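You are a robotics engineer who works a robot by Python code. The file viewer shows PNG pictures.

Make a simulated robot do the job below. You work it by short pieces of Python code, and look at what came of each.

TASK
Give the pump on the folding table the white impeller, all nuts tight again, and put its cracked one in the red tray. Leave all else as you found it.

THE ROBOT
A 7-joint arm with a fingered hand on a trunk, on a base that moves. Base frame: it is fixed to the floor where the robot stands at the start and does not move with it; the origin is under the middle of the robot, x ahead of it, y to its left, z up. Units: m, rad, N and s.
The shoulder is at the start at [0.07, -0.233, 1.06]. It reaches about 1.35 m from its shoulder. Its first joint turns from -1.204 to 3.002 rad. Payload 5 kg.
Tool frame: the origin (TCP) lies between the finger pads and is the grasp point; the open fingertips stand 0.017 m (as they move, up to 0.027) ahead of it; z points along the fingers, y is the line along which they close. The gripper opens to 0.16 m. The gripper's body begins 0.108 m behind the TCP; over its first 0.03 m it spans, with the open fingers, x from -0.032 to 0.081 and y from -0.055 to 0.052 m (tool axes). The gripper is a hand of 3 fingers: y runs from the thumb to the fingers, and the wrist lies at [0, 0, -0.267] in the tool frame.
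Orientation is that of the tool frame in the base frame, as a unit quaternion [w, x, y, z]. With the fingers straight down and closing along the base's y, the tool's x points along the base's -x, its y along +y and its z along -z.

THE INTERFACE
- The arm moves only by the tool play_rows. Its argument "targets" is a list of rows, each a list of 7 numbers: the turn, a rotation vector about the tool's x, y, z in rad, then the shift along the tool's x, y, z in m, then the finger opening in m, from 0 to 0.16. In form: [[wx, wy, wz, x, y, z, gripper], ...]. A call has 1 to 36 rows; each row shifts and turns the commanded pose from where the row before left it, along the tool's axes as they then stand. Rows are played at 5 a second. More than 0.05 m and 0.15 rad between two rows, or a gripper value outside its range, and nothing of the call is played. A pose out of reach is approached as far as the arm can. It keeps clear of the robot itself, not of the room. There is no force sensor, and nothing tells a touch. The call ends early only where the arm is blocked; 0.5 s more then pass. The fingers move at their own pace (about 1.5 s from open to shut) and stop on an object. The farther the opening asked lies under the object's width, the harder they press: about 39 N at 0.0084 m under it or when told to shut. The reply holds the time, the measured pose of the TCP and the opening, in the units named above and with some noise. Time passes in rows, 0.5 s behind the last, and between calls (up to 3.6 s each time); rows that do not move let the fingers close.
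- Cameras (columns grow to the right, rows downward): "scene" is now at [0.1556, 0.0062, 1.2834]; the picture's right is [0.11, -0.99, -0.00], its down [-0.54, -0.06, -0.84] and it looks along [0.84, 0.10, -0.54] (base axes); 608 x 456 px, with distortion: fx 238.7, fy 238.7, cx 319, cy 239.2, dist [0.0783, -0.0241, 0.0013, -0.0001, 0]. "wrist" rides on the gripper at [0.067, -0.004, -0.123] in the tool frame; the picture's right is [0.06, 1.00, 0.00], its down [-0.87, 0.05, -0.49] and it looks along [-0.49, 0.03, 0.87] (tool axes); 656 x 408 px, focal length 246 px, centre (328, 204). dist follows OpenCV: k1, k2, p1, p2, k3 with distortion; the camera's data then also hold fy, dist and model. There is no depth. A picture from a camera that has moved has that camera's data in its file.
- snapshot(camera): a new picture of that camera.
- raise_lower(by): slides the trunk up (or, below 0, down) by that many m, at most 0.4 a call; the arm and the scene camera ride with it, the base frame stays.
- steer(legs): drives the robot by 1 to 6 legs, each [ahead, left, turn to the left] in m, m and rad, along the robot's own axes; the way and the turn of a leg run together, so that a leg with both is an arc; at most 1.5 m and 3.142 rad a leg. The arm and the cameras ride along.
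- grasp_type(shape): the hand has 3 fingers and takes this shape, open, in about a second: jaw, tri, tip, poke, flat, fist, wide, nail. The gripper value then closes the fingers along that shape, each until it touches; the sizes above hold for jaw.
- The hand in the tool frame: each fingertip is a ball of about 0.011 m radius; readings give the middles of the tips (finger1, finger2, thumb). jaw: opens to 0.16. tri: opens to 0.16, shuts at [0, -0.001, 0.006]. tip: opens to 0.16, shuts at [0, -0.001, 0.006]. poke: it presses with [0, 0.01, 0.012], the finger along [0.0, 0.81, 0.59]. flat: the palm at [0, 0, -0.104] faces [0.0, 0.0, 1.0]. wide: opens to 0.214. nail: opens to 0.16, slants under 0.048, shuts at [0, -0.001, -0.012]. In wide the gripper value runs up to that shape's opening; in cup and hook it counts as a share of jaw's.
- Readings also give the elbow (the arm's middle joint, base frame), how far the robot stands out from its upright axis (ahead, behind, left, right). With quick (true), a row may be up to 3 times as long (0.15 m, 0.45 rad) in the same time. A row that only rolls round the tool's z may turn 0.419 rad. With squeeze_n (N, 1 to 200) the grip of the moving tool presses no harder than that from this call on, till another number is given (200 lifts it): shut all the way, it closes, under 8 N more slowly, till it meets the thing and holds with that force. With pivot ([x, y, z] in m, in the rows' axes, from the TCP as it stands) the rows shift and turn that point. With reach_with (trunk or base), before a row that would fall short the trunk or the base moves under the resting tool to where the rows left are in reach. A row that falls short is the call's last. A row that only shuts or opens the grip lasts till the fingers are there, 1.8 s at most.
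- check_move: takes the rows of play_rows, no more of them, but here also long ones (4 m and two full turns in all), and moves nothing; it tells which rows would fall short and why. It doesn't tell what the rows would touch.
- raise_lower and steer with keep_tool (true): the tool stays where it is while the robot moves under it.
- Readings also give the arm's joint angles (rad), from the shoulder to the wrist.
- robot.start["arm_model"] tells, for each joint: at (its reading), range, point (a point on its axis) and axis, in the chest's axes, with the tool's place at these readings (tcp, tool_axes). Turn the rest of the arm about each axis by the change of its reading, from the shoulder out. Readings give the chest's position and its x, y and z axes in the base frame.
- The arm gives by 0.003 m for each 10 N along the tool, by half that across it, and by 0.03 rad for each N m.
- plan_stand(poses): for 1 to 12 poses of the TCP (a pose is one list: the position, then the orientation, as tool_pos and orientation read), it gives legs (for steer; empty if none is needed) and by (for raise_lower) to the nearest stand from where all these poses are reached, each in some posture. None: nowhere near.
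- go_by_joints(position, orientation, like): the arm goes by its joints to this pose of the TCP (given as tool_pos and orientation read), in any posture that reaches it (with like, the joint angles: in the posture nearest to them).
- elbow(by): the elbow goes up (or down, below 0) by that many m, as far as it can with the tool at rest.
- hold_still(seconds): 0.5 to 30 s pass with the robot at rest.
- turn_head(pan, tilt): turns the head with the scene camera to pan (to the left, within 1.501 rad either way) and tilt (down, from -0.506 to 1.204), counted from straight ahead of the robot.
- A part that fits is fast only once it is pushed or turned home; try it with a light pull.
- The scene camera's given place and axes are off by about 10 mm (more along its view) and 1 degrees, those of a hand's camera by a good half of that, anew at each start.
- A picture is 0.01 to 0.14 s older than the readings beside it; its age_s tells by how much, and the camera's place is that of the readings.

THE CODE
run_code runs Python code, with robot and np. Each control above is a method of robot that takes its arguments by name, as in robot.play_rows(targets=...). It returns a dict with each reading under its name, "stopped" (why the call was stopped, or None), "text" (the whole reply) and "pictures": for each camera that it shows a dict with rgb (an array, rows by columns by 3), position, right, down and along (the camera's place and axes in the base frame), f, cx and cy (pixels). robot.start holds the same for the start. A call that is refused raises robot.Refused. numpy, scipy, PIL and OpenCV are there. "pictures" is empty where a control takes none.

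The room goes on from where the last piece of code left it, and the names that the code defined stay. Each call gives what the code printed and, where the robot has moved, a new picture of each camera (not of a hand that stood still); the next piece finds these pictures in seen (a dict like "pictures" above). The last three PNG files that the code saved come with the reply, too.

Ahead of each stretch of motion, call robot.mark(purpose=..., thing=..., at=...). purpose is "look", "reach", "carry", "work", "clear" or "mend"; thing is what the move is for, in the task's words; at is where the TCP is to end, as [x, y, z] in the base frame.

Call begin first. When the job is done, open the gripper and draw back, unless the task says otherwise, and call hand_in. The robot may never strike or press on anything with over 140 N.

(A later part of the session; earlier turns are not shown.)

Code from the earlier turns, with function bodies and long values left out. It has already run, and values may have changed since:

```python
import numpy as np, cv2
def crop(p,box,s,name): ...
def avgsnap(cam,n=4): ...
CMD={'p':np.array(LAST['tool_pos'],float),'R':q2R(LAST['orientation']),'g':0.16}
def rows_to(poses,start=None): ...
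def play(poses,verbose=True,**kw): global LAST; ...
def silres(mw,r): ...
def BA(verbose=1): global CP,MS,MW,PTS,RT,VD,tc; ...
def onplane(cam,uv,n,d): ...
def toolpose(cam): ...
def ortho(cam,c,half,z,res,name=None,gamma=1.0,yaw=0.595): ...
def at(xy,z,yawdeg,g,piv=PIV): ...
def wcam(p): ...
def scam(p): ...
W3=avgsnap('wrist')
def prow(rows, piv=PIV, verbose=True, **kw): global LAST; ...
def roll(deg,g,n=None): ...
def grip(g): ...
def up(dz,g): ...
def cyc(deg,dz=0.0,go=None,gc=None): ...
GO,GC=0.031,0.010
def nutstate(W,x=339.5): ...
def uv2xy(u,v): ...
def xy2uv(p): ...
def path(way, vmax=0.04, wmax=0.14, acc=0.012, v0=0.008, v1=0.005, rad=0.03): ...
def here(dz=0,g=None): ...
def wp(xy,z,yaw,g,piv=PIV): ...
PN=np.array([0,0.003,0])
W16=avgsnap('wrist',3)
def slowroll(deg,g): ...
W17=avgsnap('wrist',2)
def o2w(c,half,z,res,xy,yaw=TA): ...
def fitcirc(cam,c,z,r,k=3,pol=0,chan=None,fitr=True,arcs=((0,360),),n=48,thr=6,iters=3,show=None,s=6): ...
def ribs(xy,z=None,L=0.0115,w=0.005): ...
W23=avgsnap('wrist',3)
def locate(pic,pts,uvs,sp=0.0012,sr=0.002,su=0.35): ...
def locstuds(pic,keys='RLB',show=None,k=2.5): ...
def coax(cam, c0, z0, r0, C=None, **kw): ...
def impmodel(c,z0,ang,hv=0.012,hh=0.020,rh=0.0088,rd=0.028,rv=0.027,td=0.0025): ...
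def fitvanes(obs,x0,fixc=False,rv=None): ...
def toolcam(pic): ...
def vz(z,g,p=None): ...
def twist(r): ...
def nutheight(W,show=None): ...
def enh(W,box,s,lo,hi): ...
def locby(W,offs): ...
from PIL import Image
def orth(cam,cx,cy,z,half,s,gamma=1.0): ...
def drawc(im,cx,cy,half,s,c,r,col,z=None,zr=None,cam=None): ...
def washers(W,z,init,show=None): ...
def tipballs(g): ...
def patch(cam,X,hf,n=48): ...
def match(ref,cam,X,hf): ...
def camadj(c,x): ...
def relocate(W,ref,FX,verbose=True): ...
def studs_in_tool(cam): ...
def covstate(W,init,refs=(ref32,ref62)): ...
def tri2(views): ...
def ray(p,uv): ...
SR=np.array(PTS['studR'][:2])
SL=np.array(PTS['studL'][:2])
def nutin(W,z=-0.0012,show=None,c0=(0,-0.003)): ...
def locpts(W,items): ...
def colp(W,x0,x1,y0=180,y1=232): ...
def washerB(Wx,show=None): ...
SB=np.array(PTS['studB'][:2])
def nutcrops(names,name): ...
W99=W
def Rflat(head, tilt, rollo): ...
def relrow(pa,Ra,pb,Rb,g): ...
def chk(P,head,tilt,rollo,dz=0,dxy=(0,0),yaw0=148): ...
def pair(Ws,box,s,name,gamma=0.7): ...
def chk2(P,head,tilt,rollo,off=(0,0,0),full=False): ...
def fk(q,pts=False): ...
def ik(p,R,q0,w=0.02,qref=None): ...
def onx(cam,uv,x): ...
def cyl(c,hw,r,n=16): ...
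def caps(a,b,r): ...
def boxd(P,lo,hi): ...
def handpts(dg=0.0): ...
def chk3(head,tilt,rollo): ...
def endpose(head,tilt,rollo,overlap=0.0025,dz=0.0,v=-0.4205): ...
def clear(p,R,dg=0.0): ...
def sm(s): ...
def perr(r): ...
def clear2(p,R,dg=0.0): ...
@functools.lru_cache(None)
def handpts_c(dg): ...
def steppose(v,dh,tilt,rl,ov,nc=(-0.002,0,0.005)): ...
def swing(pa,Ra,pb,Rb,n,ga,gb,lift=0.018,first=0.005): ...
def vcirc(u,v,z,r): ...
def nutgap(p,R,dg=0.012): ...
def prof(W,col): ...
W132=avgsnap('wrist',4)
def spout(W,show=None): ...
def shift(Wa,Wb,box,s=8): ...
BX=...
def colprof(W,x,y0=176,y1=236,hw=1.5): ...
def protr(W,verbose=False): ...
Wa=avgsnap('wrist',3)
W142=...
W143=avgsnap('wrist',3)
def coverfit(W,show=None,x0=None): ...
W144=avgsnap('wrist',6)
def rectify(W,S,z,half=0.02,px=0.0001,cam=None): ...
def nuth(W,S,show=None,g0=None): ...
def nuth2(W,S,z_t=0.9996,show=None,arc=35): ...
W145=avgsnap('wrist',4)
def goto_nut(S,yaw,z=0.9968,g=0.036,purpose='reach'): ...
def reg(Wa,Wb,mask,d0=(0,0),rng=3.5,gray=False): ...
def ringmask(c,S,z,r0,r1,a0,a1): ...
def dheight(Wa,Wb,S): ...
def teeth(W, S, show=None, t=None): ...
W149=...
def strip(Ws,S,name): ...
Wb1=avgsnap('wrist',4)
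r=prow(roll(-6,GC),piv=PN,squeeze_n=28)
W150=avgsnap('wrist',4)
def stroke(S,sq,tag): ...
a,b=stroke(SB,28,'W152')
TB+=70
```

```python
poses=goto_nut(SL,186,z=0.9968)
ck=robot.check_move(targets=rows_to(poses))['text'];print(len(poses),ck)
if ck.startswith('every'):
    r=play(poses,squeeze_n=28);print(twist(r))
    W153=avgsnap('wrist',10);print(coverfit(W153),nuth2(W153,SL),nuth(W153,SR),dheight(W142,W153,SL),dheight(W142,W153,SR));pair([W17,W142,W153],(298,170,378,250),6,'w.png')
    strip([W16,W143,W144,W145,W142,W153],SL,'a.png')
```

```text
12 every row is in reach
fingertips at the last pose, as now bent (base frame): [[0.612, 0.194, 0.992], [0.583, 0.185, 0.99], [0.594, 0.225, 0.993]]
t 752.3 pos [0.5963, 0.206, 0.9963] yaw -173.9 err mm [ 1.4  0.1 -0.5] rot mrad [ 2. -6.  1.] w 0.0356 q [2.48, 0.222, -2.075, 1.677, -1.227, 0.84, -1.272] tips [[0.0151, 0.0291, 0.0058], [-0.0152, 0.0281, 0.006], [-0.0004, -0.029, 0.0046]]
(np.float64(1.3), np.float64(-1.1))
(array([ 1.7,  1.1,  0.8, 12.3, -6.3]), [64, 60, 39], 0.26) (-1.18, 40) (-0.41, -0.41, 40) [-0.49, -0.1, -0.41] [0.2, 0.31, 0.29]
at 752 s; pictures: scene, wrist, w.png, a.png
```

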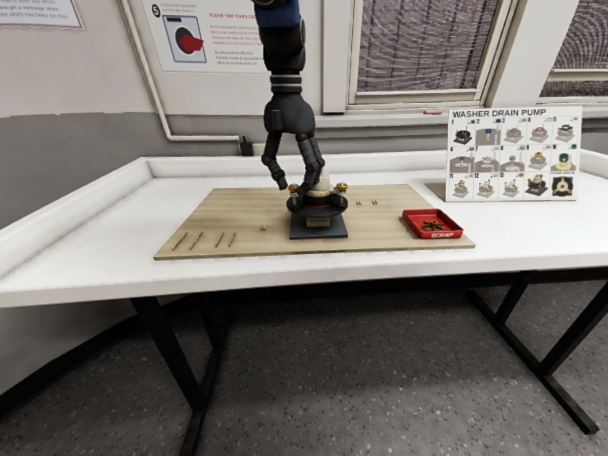

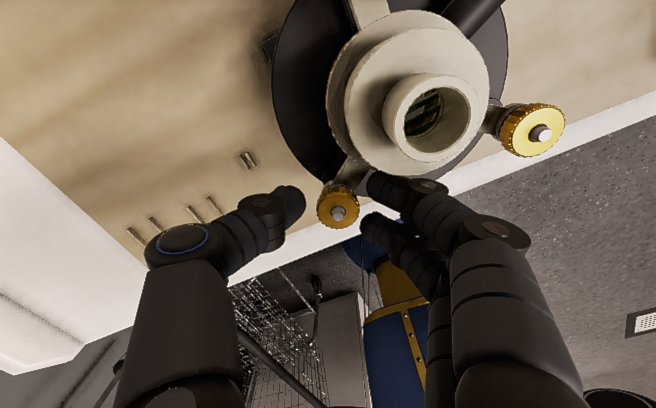

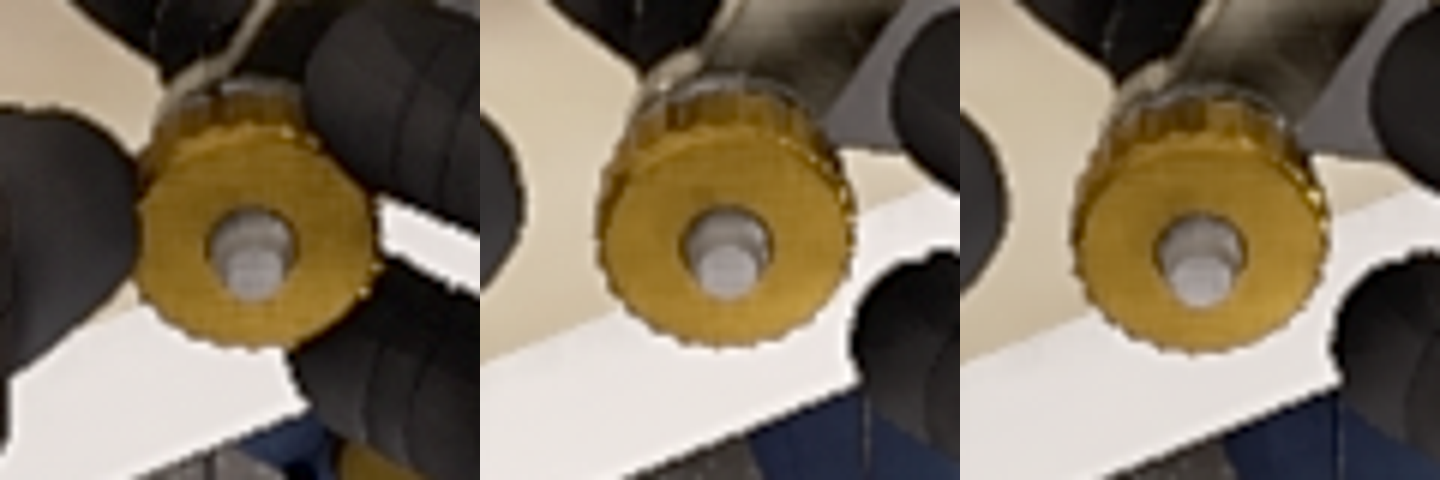

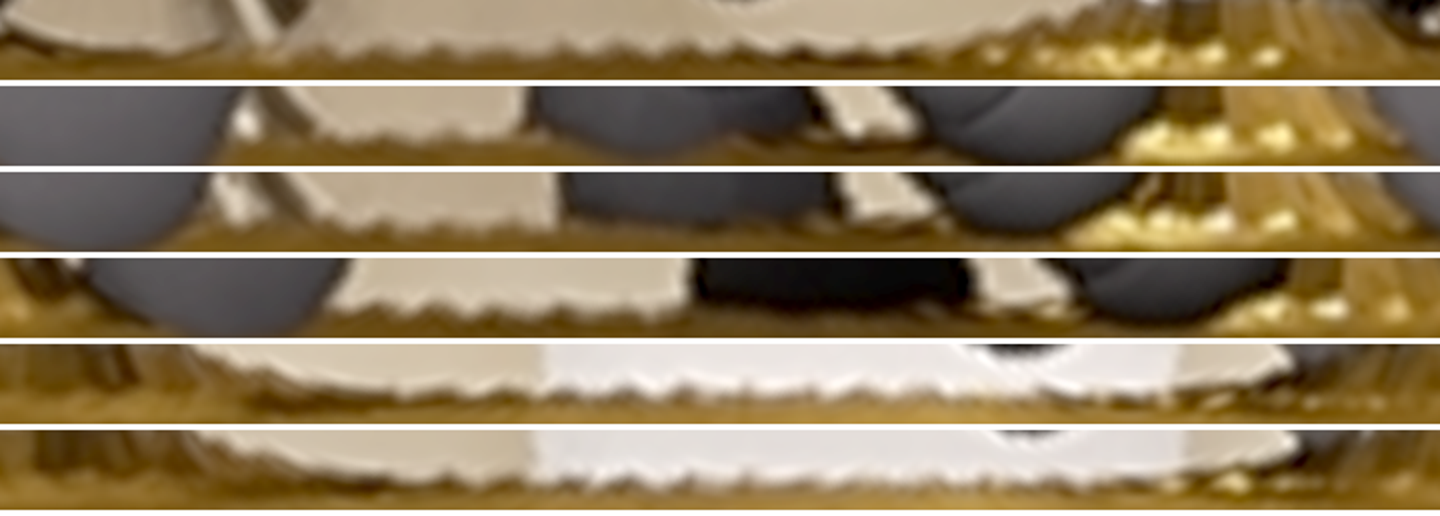

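```python
robot.mark(purpose='work',thing='brass cover nut',at=[float(x) for x in at(SL,0.9968,116,GC,PN)[0]])
r=prow([[0,0,0,-0.0004,-0.0006,0,GO]]+grip(GC)+roll(-64,GC),piv=PN,squeeze_n=28);print(twist(r))
a=W154a=avgsnap('wrist',4)
r=prow(roll(-6,GC),piv=PN,squeeze_n=28);print(twist(r))
b=W154=avgsnap('wrist',8);pair([a,b],(310,175,370,235),12,'w.png');strip([W16,W144,a,b],SL,'a.png')
print(coverfit(b),nuth(b,SB),dheight(W144,b,SB),dheight(W16,b,SB),dheight(W144,b,SL))
```

```text
t 754.7 pos [0.5994, 0.2045, 0.9959] yaw 121.8 err mm [ 2.1 -0.6 -0.9] rot mrad [-2.  1. -3.] w 0.0209 q [2.391, 0.257, -1.946, 1.651, -1.386, 0.77, -0.215] tips [[0.0142, 0.0157, 0.0046], [-0.0145, 0.0206, 0.0062], [-0.0003, -0.0183, 0.0036]]
(np.float64(-2.7), np.float64(-2.0))
t 755.3 pos [0.5996, 0.2041, 0.996] yaw 116.1 err mm [ 2.1 -0.7 -0.8] rot mrad [-2.  1.  3.] w 0.0208 q [2.424, 0.244, -1.995, 1.658, -1.333, 0.798, -0.098] tips [[0.0142, 0.0157, 0.0046], [-0.0145, 0.0206, 0.0062], [-0.0003, -0.0183, 0.0036]]
(np.float64(2.6), np.float64(2.6))
(array([ 0.4, -1.1,  1.2, -4. , -3.2]), [64, 43, 40], 0.19) (-0.4, -0.14, 41) [-0.42, 0.11, -0.39] [-0.63, 0.82, 0.4] [0.27, 0.29, 0.03]
at 755 s; pictures: scene, wrist, w.png, a.png
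```

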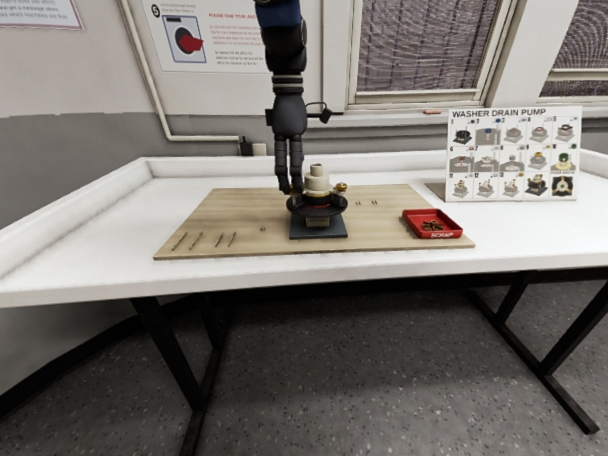

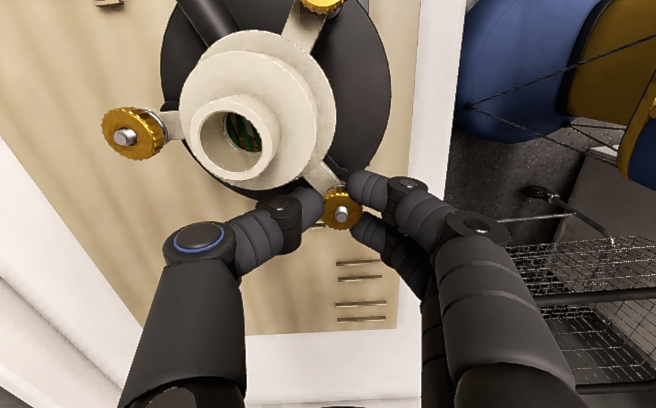

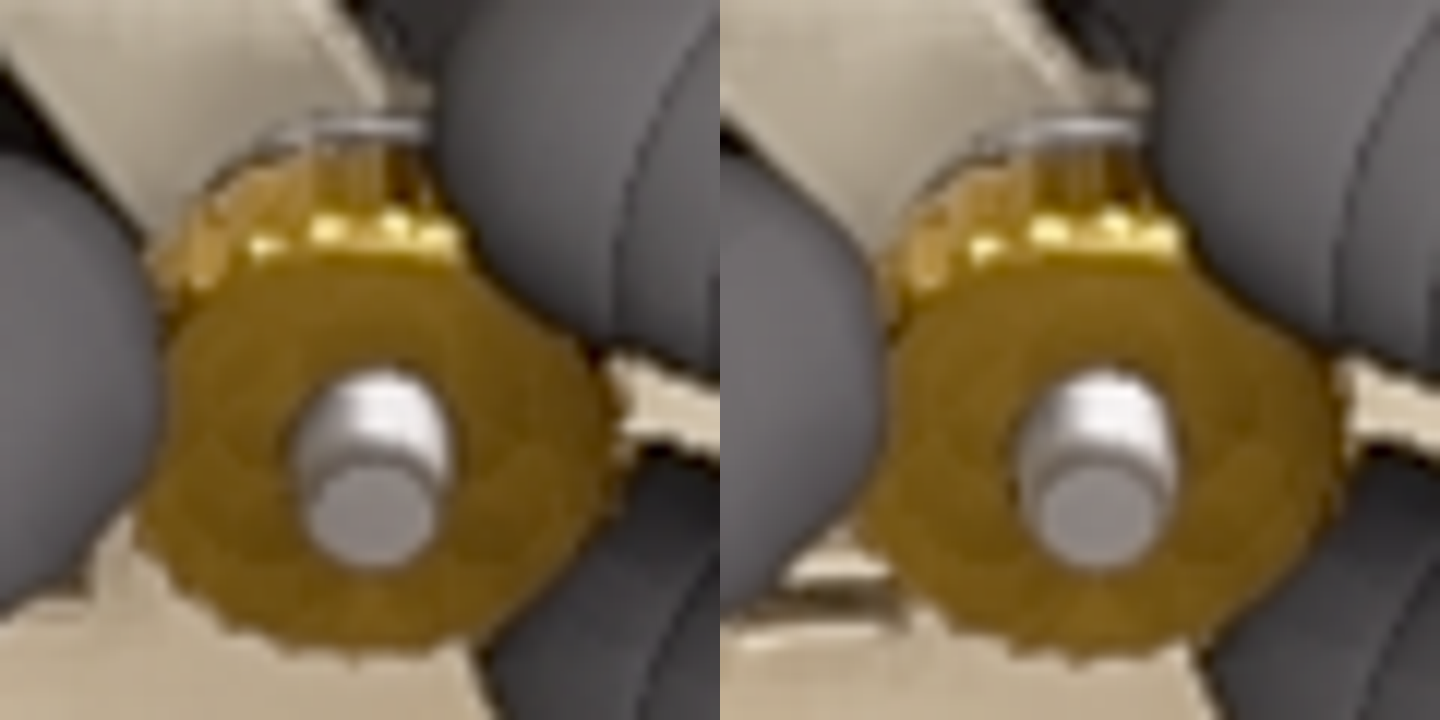

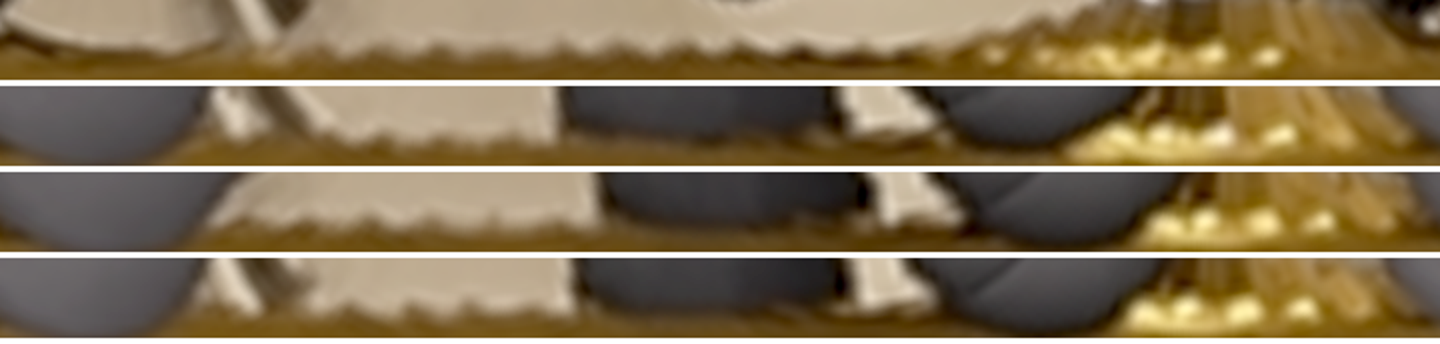

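```python
a,b=stroke(SL,28,'W155')
strip([W16,W154,a,b],SL,'a.png');b8=avgsnap('wrist',10)
print(coverfit(b8),nuth(b8,SB),dheight(W154,b8,SL),nuth2(b8,SL))
```

```text
t 758.6 pos [0.6018, 0.2031, 0.9934] yaw 121.8 err mm [ 4.5 -2.  -3.4] rot mrad [ 3. -6. -3.] w 0.0179 q [2.445, 0.241, -2.026, 1.67, -1.288, 0.808, -0.18] tips [[0.0149, 0.0092, 0.003], [-0.0144, 0.0234, 0.0069], [-0.0003, -0.0168, 0.0037]]
(np.float64(-2.7), np.float64(-2.7))
t 759.2 pos [0.6004, 0.2017, 0.9933] yaw 115.8 err mm [ 2.9 -3.1 -3.5] rot mrad [ 2.  3. -3.] w 0.0164 q [2.473, 0.23, -2.073, 1.677, -1.234, 0.836, -0.058] tips [[0.0156, 0.0081, 0.0029], [-0.0144, 0.0234, 0.0069], [-0.0003, -0.0168, 0.0037]]
(np.float64(-2.9), np.float64(-3.0))
(array([ 0.3, -1.5,  1.7, -4.3,  2.2]), [64, 43, 41], 0.2) (-0.48, -0.16, 41) [-0.35, -0.13, 0.1] (-1.76, 40)
at 759 s; pictures: scene, wrist, w.png, a.png
```

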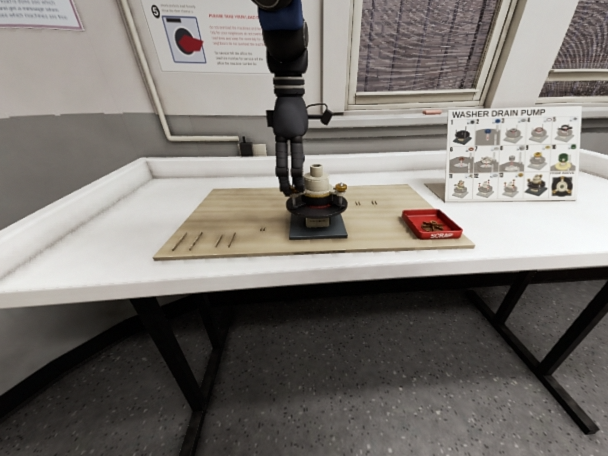

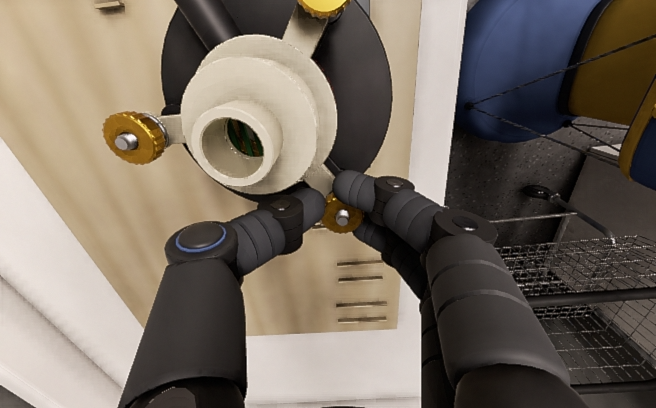

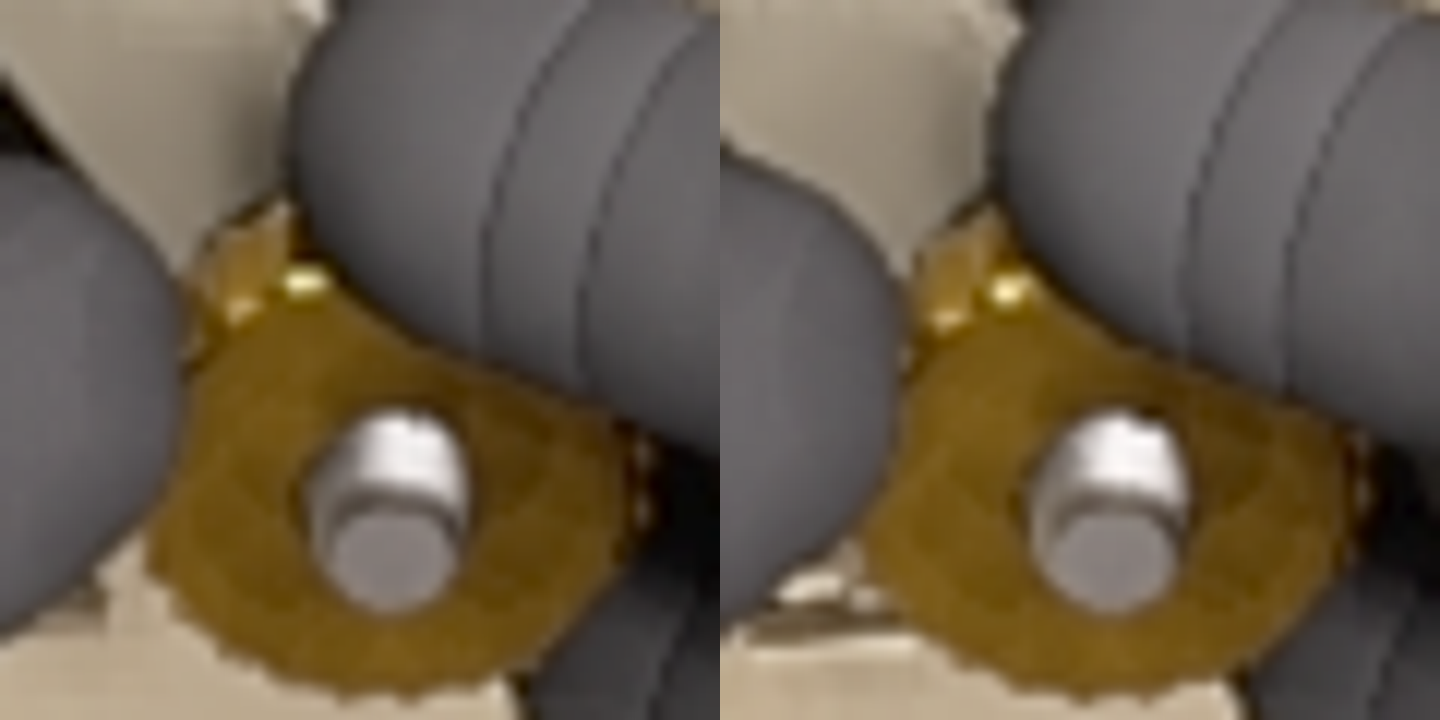

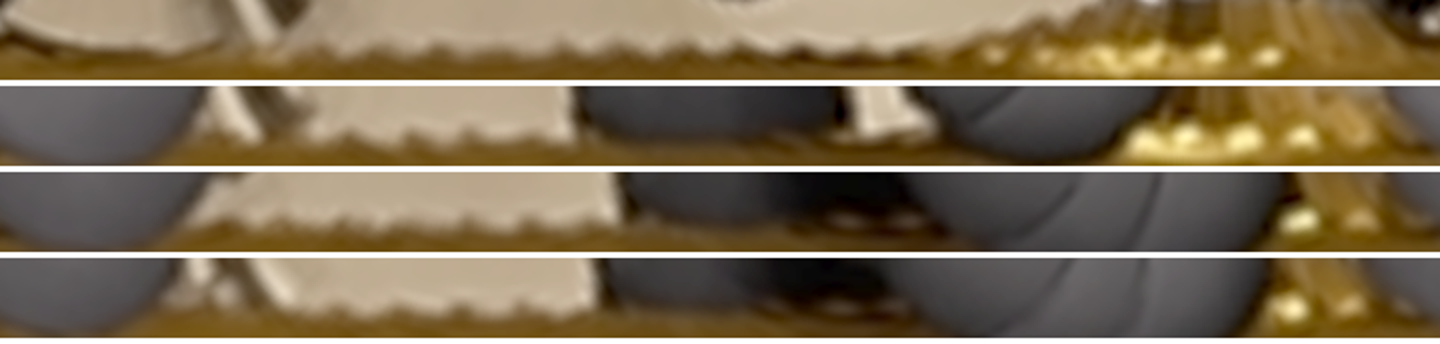

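```python
poses=goto_nut(SR,135,z=0.9968)
ck=robot.check_move(targets=rows_to(poses))['text'];print(len(poses),ck)
if ck.startswith('every'):
    r=play(poses,squeeze_n=28);print(twist(r))
    W156=avgsnap('wrist',4);print(protr(W156));pair([W132,Wa,W156],(298,170,378,250),6,'w.png')
```

```text
12 every row is in reach
fingertips at the last pose, as now bent (base frame): [[0.668, 0.095, 0.993], [0.636, 0.106, 0.989], [0.675, 0.124, 0.993]]
t 762.8 pos [0.6624, 0.1117, 0.9963] yaw 135.0 err mm [-0.1  0.5 -0.5] rot mrad [ 1. -3. -0.] w 0.0372 q [2.559, 0.36, -2.211, 1.766, -1.194, 0.84, -0.489] tips [[0.0159, 0.0292, 0.0062], [-0.0164, 0.0287, 0.0074], [0.0003, -0.0301, 0.005]]
(np.float64(-0.5), np.float64(-0.5))
[339.09 190.65 203.35 218.45 227.    27.8   15.1    8.55]
at 763 s; pictures: scene, wrist, w.png
```

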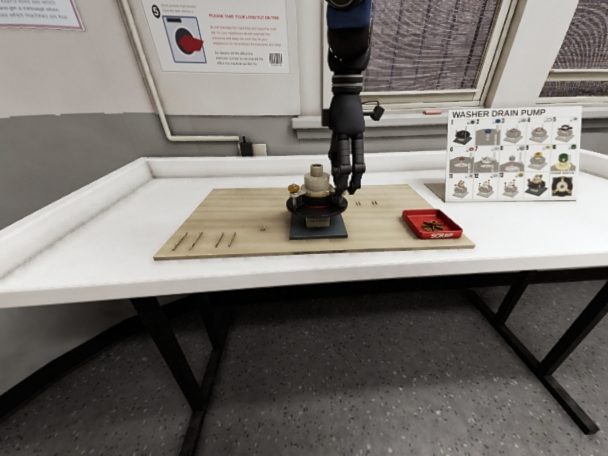

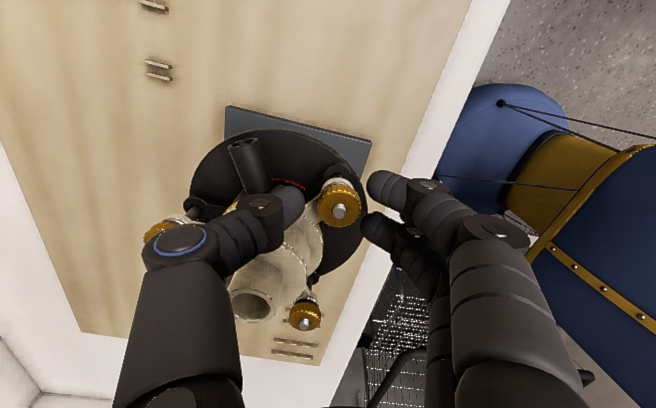

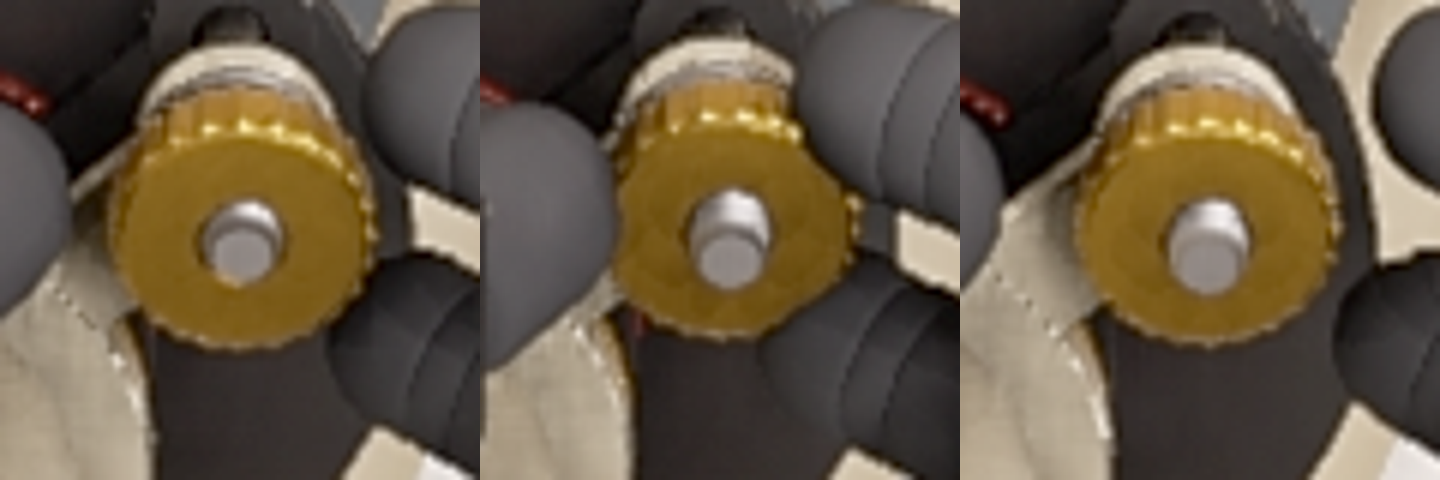

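```python
robot.mark(purpose='work',thing='brass cover nut',at=[float(x) for x in at(SR,0.9968,65,GC,PN)[0]])
r=prow(grip(GC)+roll(-44,GC),piv=PN,squeeze_n=28);print(twist(r))
ft=np.array(r['fingertips']);Wm=avgsnap('wrist',3)
if ft[1,1]-ft[0,1]<0.007:
    r=prow(roll(-20,GC),piv=PN,squeeze_n=28);print(twist(r))
a=W157a=avgsnap('wrist',4)
r=prow(roll(-6,GC),piv=PN,squeeze_n=28);print(twist(r))
b=W157=avgsnap('wrist',4);pair([a,b],(310,175,370,235),12,'w.png');strip([W3,W156,Wm,a,b],SR,'a.png');print(dheight(W3,b,SR))
```

```text
t 764.5 pos [0.6645, 0.105, 0.9955] yaw 90.7 err mm [ 1.1 -4.1 -1.3] rot mrad [-3. -0. -5.] w 0.0179 q [2.508, 0.391, -2.131, 1.759, -1.295, 0.801, 0.246] tips [[0.0152, 0.0109, 0.0035], [-0.0145, 0.0229, 0.0076], [0.0004, -0.0174, 0.0029]]
(np.float64(-4.7), np.float64(-7.3))
t 765.2 pos [0.6639, 0.1039, 0.9952] yaw 84.8 err mm [ 0.5 -4.9 -1.6] rot mrad [-1.  1. -3.] w 0.0176 q [2.532, 0.379, -2.173, 1.765, -1.248, 0.822, 0.361] tips [[0.0149, 0.0106, 0.0029], [-0.0145, 0.0229, 0.0076], [0.0004, -0.0174, 0.0029]]
(np.float64(-3.3), np.float64(-2.6))
[-1.07, -0.15, -0.6]
at 765 s; pictures: scene, wrist, w.png, a.png
```

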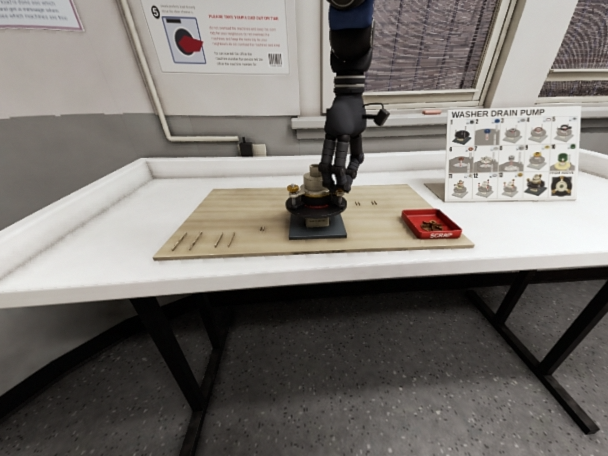

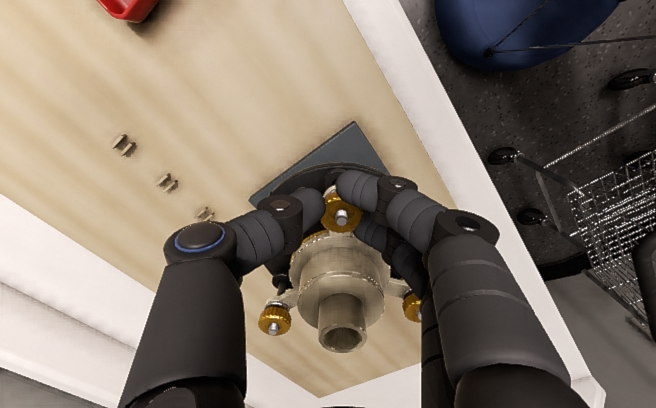

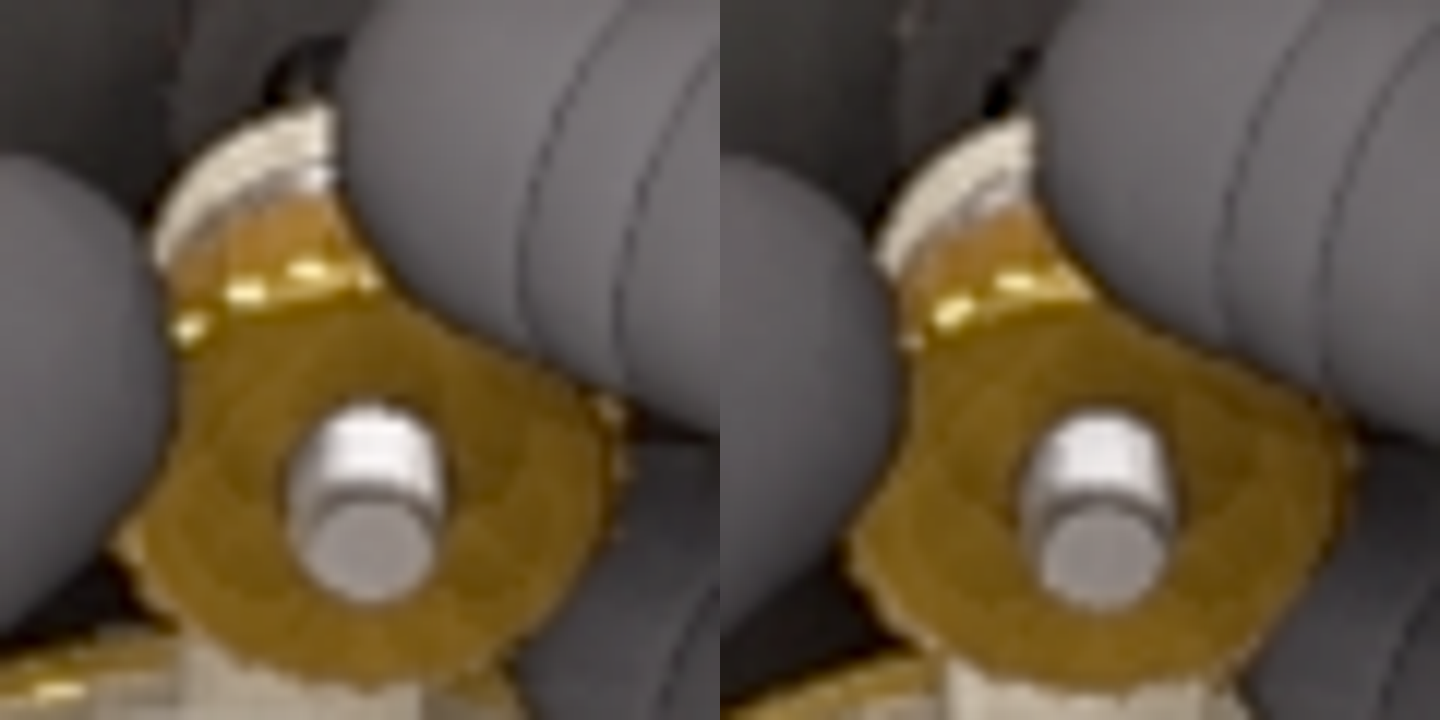

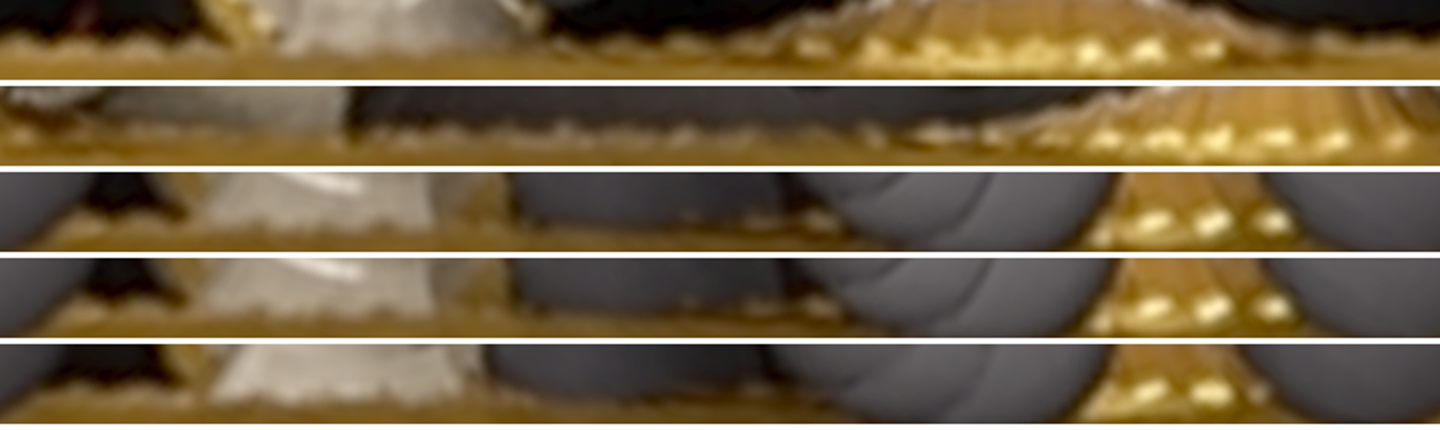

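```python
poses=goto_nut(SB+np.array([-0.0016,0]),242,z=0.9968)
ck=robot.check_move(targets=rows_to(poses))['text'];print(len(poses),ck)
if ck.startswith('every'):
    r=play(poses,squeeze_n=28);print(twist(r))
    W158=avgsnap('wrist',4);print(nutin(W158,z=-0.001,c0=(0,-0.003)));pair([W149,W158],(298,170,378,250),6,'w.png')
```

```text
25 every row is in reach
fingertips at the last pose, as now bent (base frame): [[0.731, 0.229, 0.993], [0.728, 0.197, 0.989], [0.7, 0.229, 0.993]]
t 771.4 pos [0.7138, 0.2207, 0.9954] yaw -118.2 err mm [-0.2  0.3 -1.4] rot mrad [ 0. -4. -3.] w 0.0369 q [2.489, 0.14, -2.339, 1.463, -1.11, 0.953, -2.438] tips [[0.0145, 0.0287, 0.0053], [-0.015, 0.029, 0.0064], [-0.0001, -0.0301, 0.0059]]
(np.float64(-2.6), np.float64(-2.6))
(array([ 0.0001, -0.0039]), np.float64(0.004875337755150948), 48, 0.00013726089227038578)
at 771 s; pictures: scene, wrist, w.png
```

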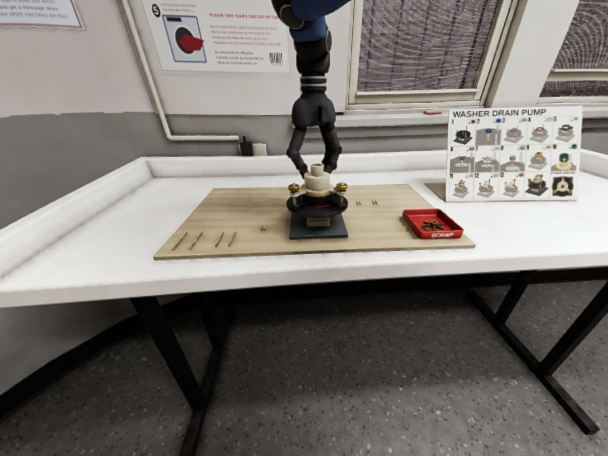

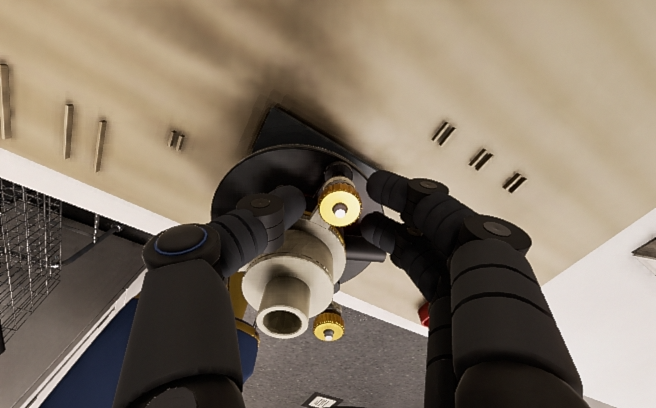

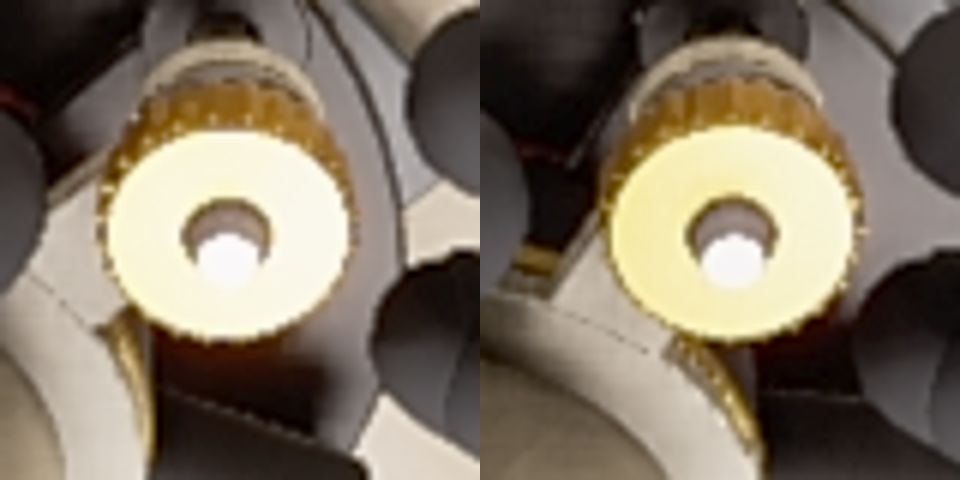

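```python
robot.mark(purpose='work',thing='brass cover nut',at=[float(x) for x in at(SB,0.9968,194,GC,PN)[0]])
r=prow(grip(GC)+roll(-42,GC),piv=PN,squeeze_n=28);print(twist(r))
a=W159a=avgsnap('wrist',4)
r=prow(roll(-6,GC),piv=PN,squeeze_n=28);print(twist(r))
b=W159=avgsnap('wrist',4);pair([a,b],(310,175,370,235),12,'w.png');strip([W23,W152,W158,a,b],SB,'a.png')
```

```text
t 773.1 pos [0.7204, 0.2243, 0.9953] yaw -159.9 err mm [ 4.8  2.5 -1.5] rot mrad [ 2. -2.  3.] w 0.0196 q [2.421, 0.176, -2.22, 1.417, -1.281, 0.878, -1.799] tips [[0.0144, 0.0129, 0.004], [-0.0151, 0.0206, 0.0072], [0.0011, -0.0182, 0.0033]]
(np.float64(2.6), np.float64(0.4))
t 773.8 pos [0.7206, 0.2241, 0.9955] yaw -165.9 err mm [ 4.7  2.2 -1.3] rot mrad [ 3. -8.  2.] w 0.019 q [2.426, 0.175, -2.227, 1.421, -1.269, 0.88, -1.691] tips [[0.0144, 0.0129, 0.004], [-0.0151, 0.0206, 0.0072], [0.0011, -0.0182, 0.0033]]
(np.float64(2.4), np.float64(2.6))
at 774 s; pictures: scene, wrist, w.png, a.png
```

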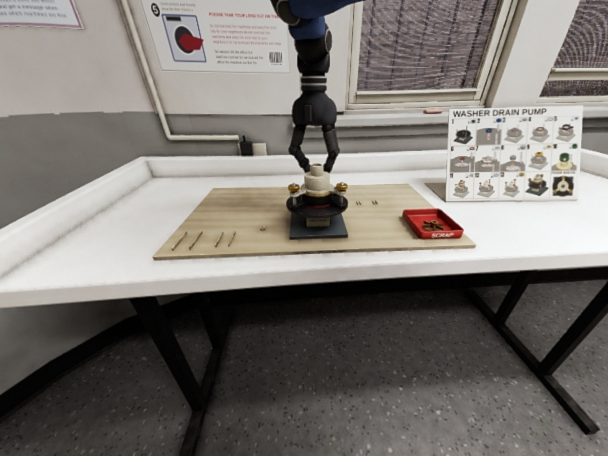

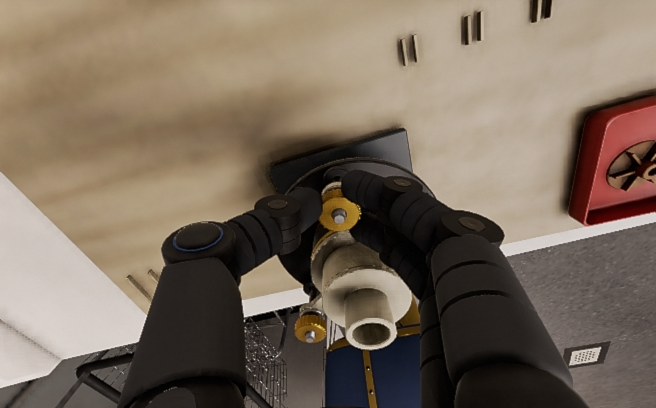

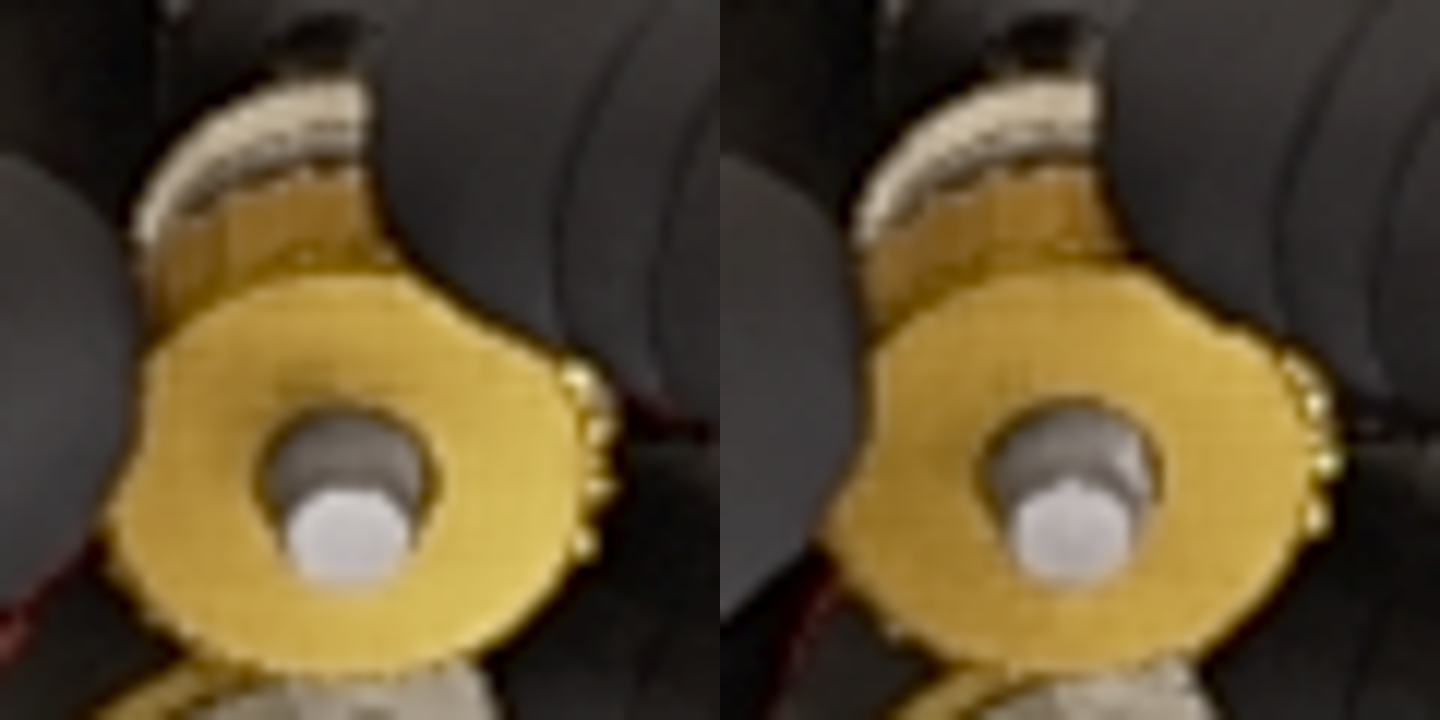

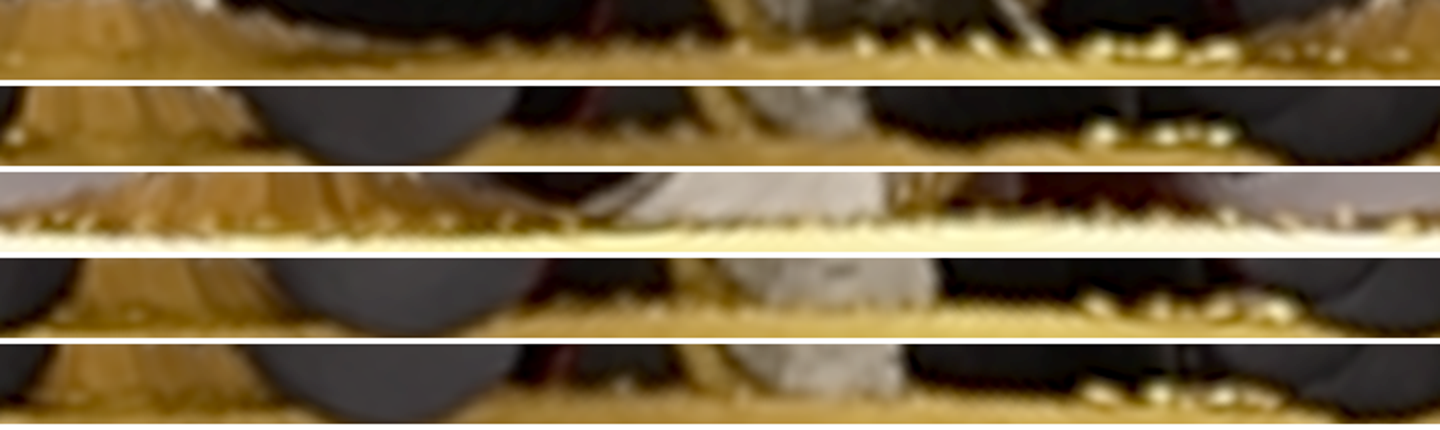

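```python
p0,y0,_=here()
pe=np.r_[uv2xy(0.52,-0.36)[:2],1.14]
robot.mark(purpose='clear',thing='pump',at=[float(x) for x in pe])
way=[(p0,y0,0.036),(np.r_[p0[:2],1.04],y0-2,0.036),(np.r_[p0[:2]*0.9+pe[:2]*0.1,1.10],y0-10,0.07),(pe,150,0.16)]
poses=[(p0,CMD['R'].copy(),0.036)]+path(way,vmax=0.04,wmax=0.14,acc=0.009,v0=0.006,v1=0.006,rad=0.03)
ck=robot.check_move(targets=rows_to(poses))['text'];print(len(poses),ck)
if ck.startswith('every'):
    r=play(poses)
    W160=avgsnap('wrist',6);S160=avgsnap('scene',6)
    crop(W160,(0,0,656,408),2,'w.png');crop(S160,(130,130,500,280),4,'s.png')
```

```text
14 every row is in reach
fingertips at the last pose, as now bent (base frame): [[0.638, -0.025, 1.135], [0.608, -0.017, 1.133], [0.641, 0.01, 1.136]]
t 777.9 pos [0.6325, -0.007, 1.139] yaw 149.6 err mm [ 0.1 -0.3 -1. ] rot mrad [ 4. -1. -7.] w 0.1594 q [2.826, 0.426, -2.279, 1.777, -1.396, 1.045, -0.991] tips [[0.015, 0.0899, 0.0053], [-0.0145, 0.0895, 0.006], [0.0004, -0.0905, 0.0052]]
at 778 s; pictures: scene, wrist, w.png, s.png
```

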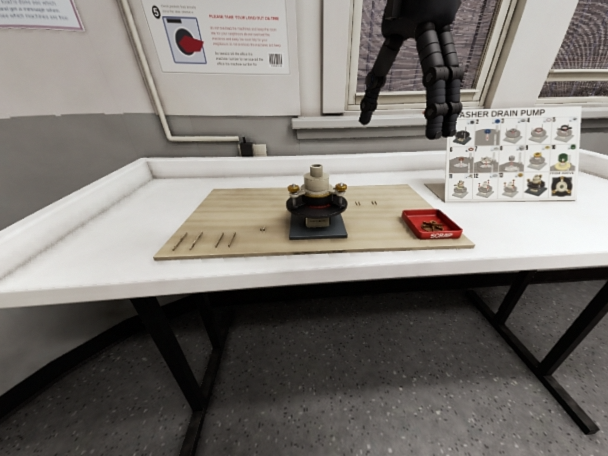

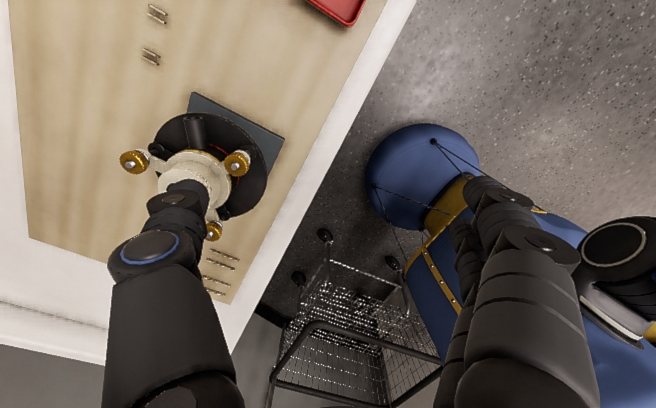

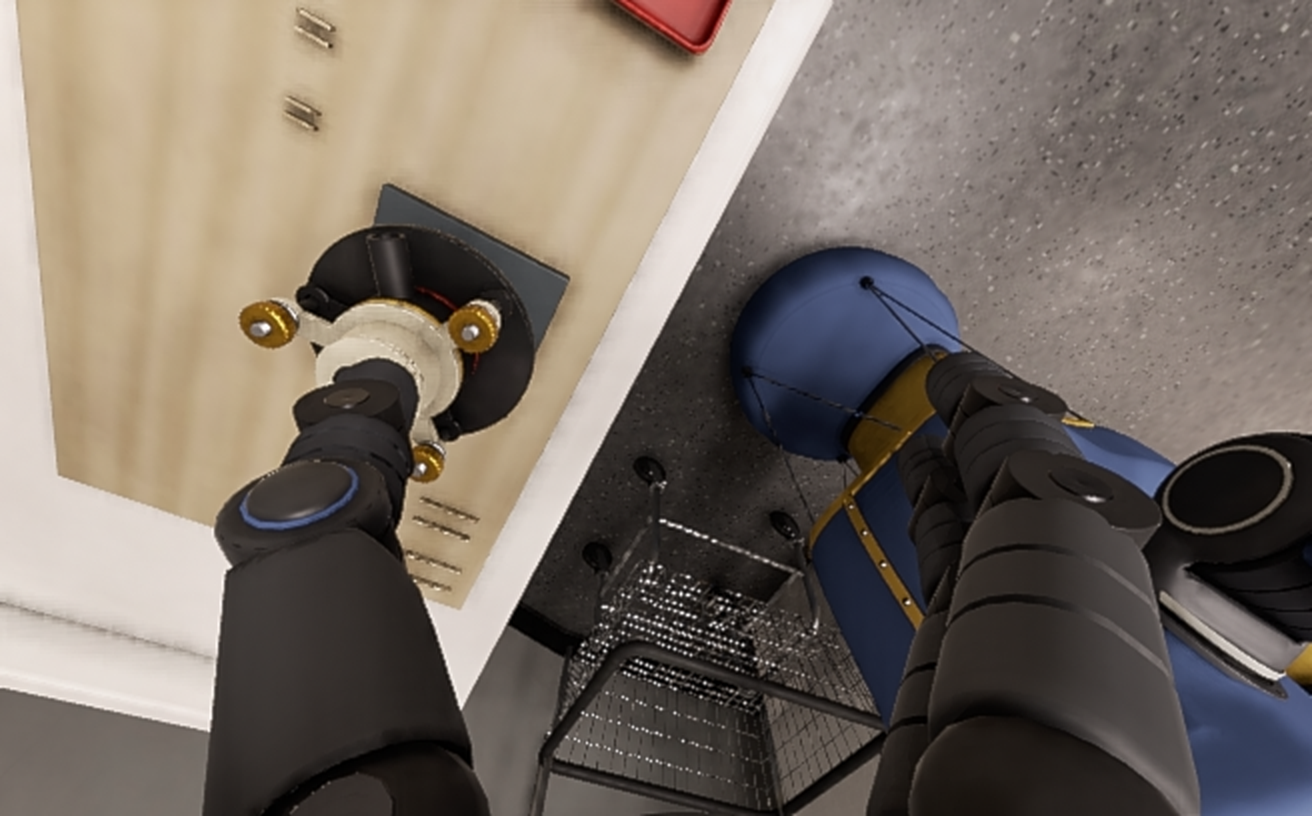

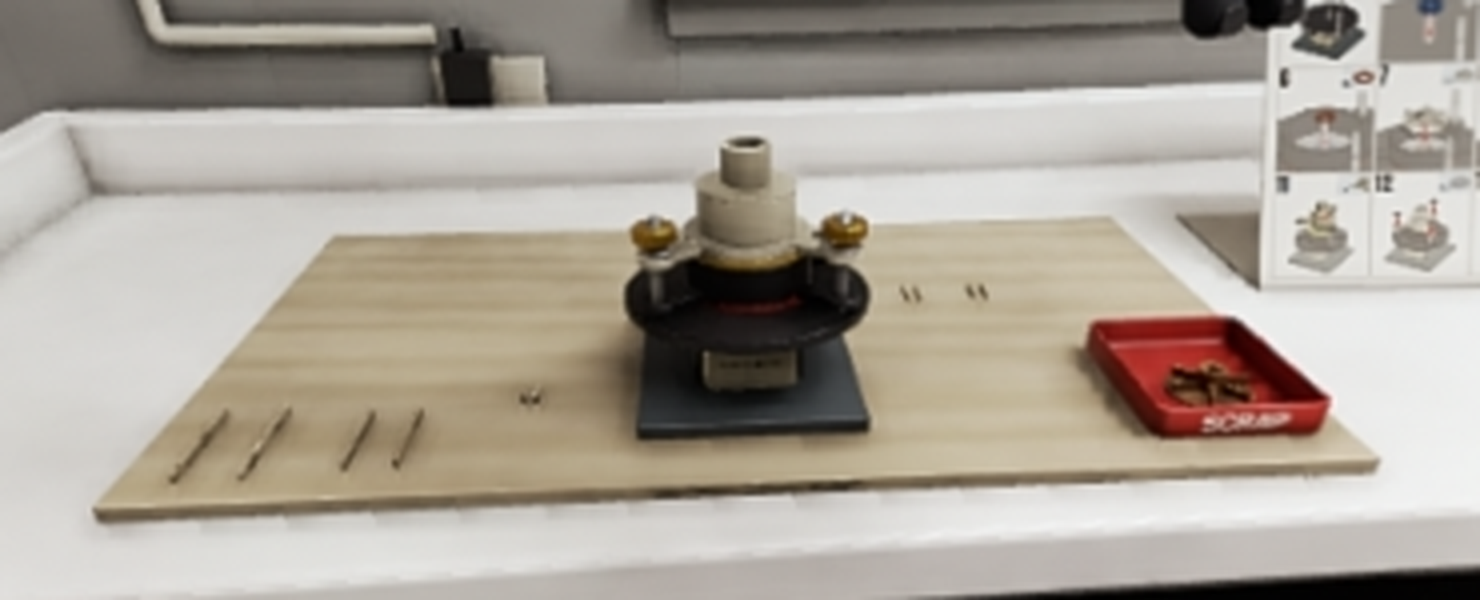

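```python
S0=robot.start['pictures']['scene']
crop(S0,(60,100,608,380),2.6,'a.png')
c0,c1=scam(S0),scam(S160)
# tray and impeller close up, and the card
crop(S121 if 'S121' in globals() else S160,(440,100,590,205),9,'b.png')
crop(W159,(556,85,656,235),5,'c.png')
```

```text
at 778 s; pictures: a.png, b.png, c.png
```

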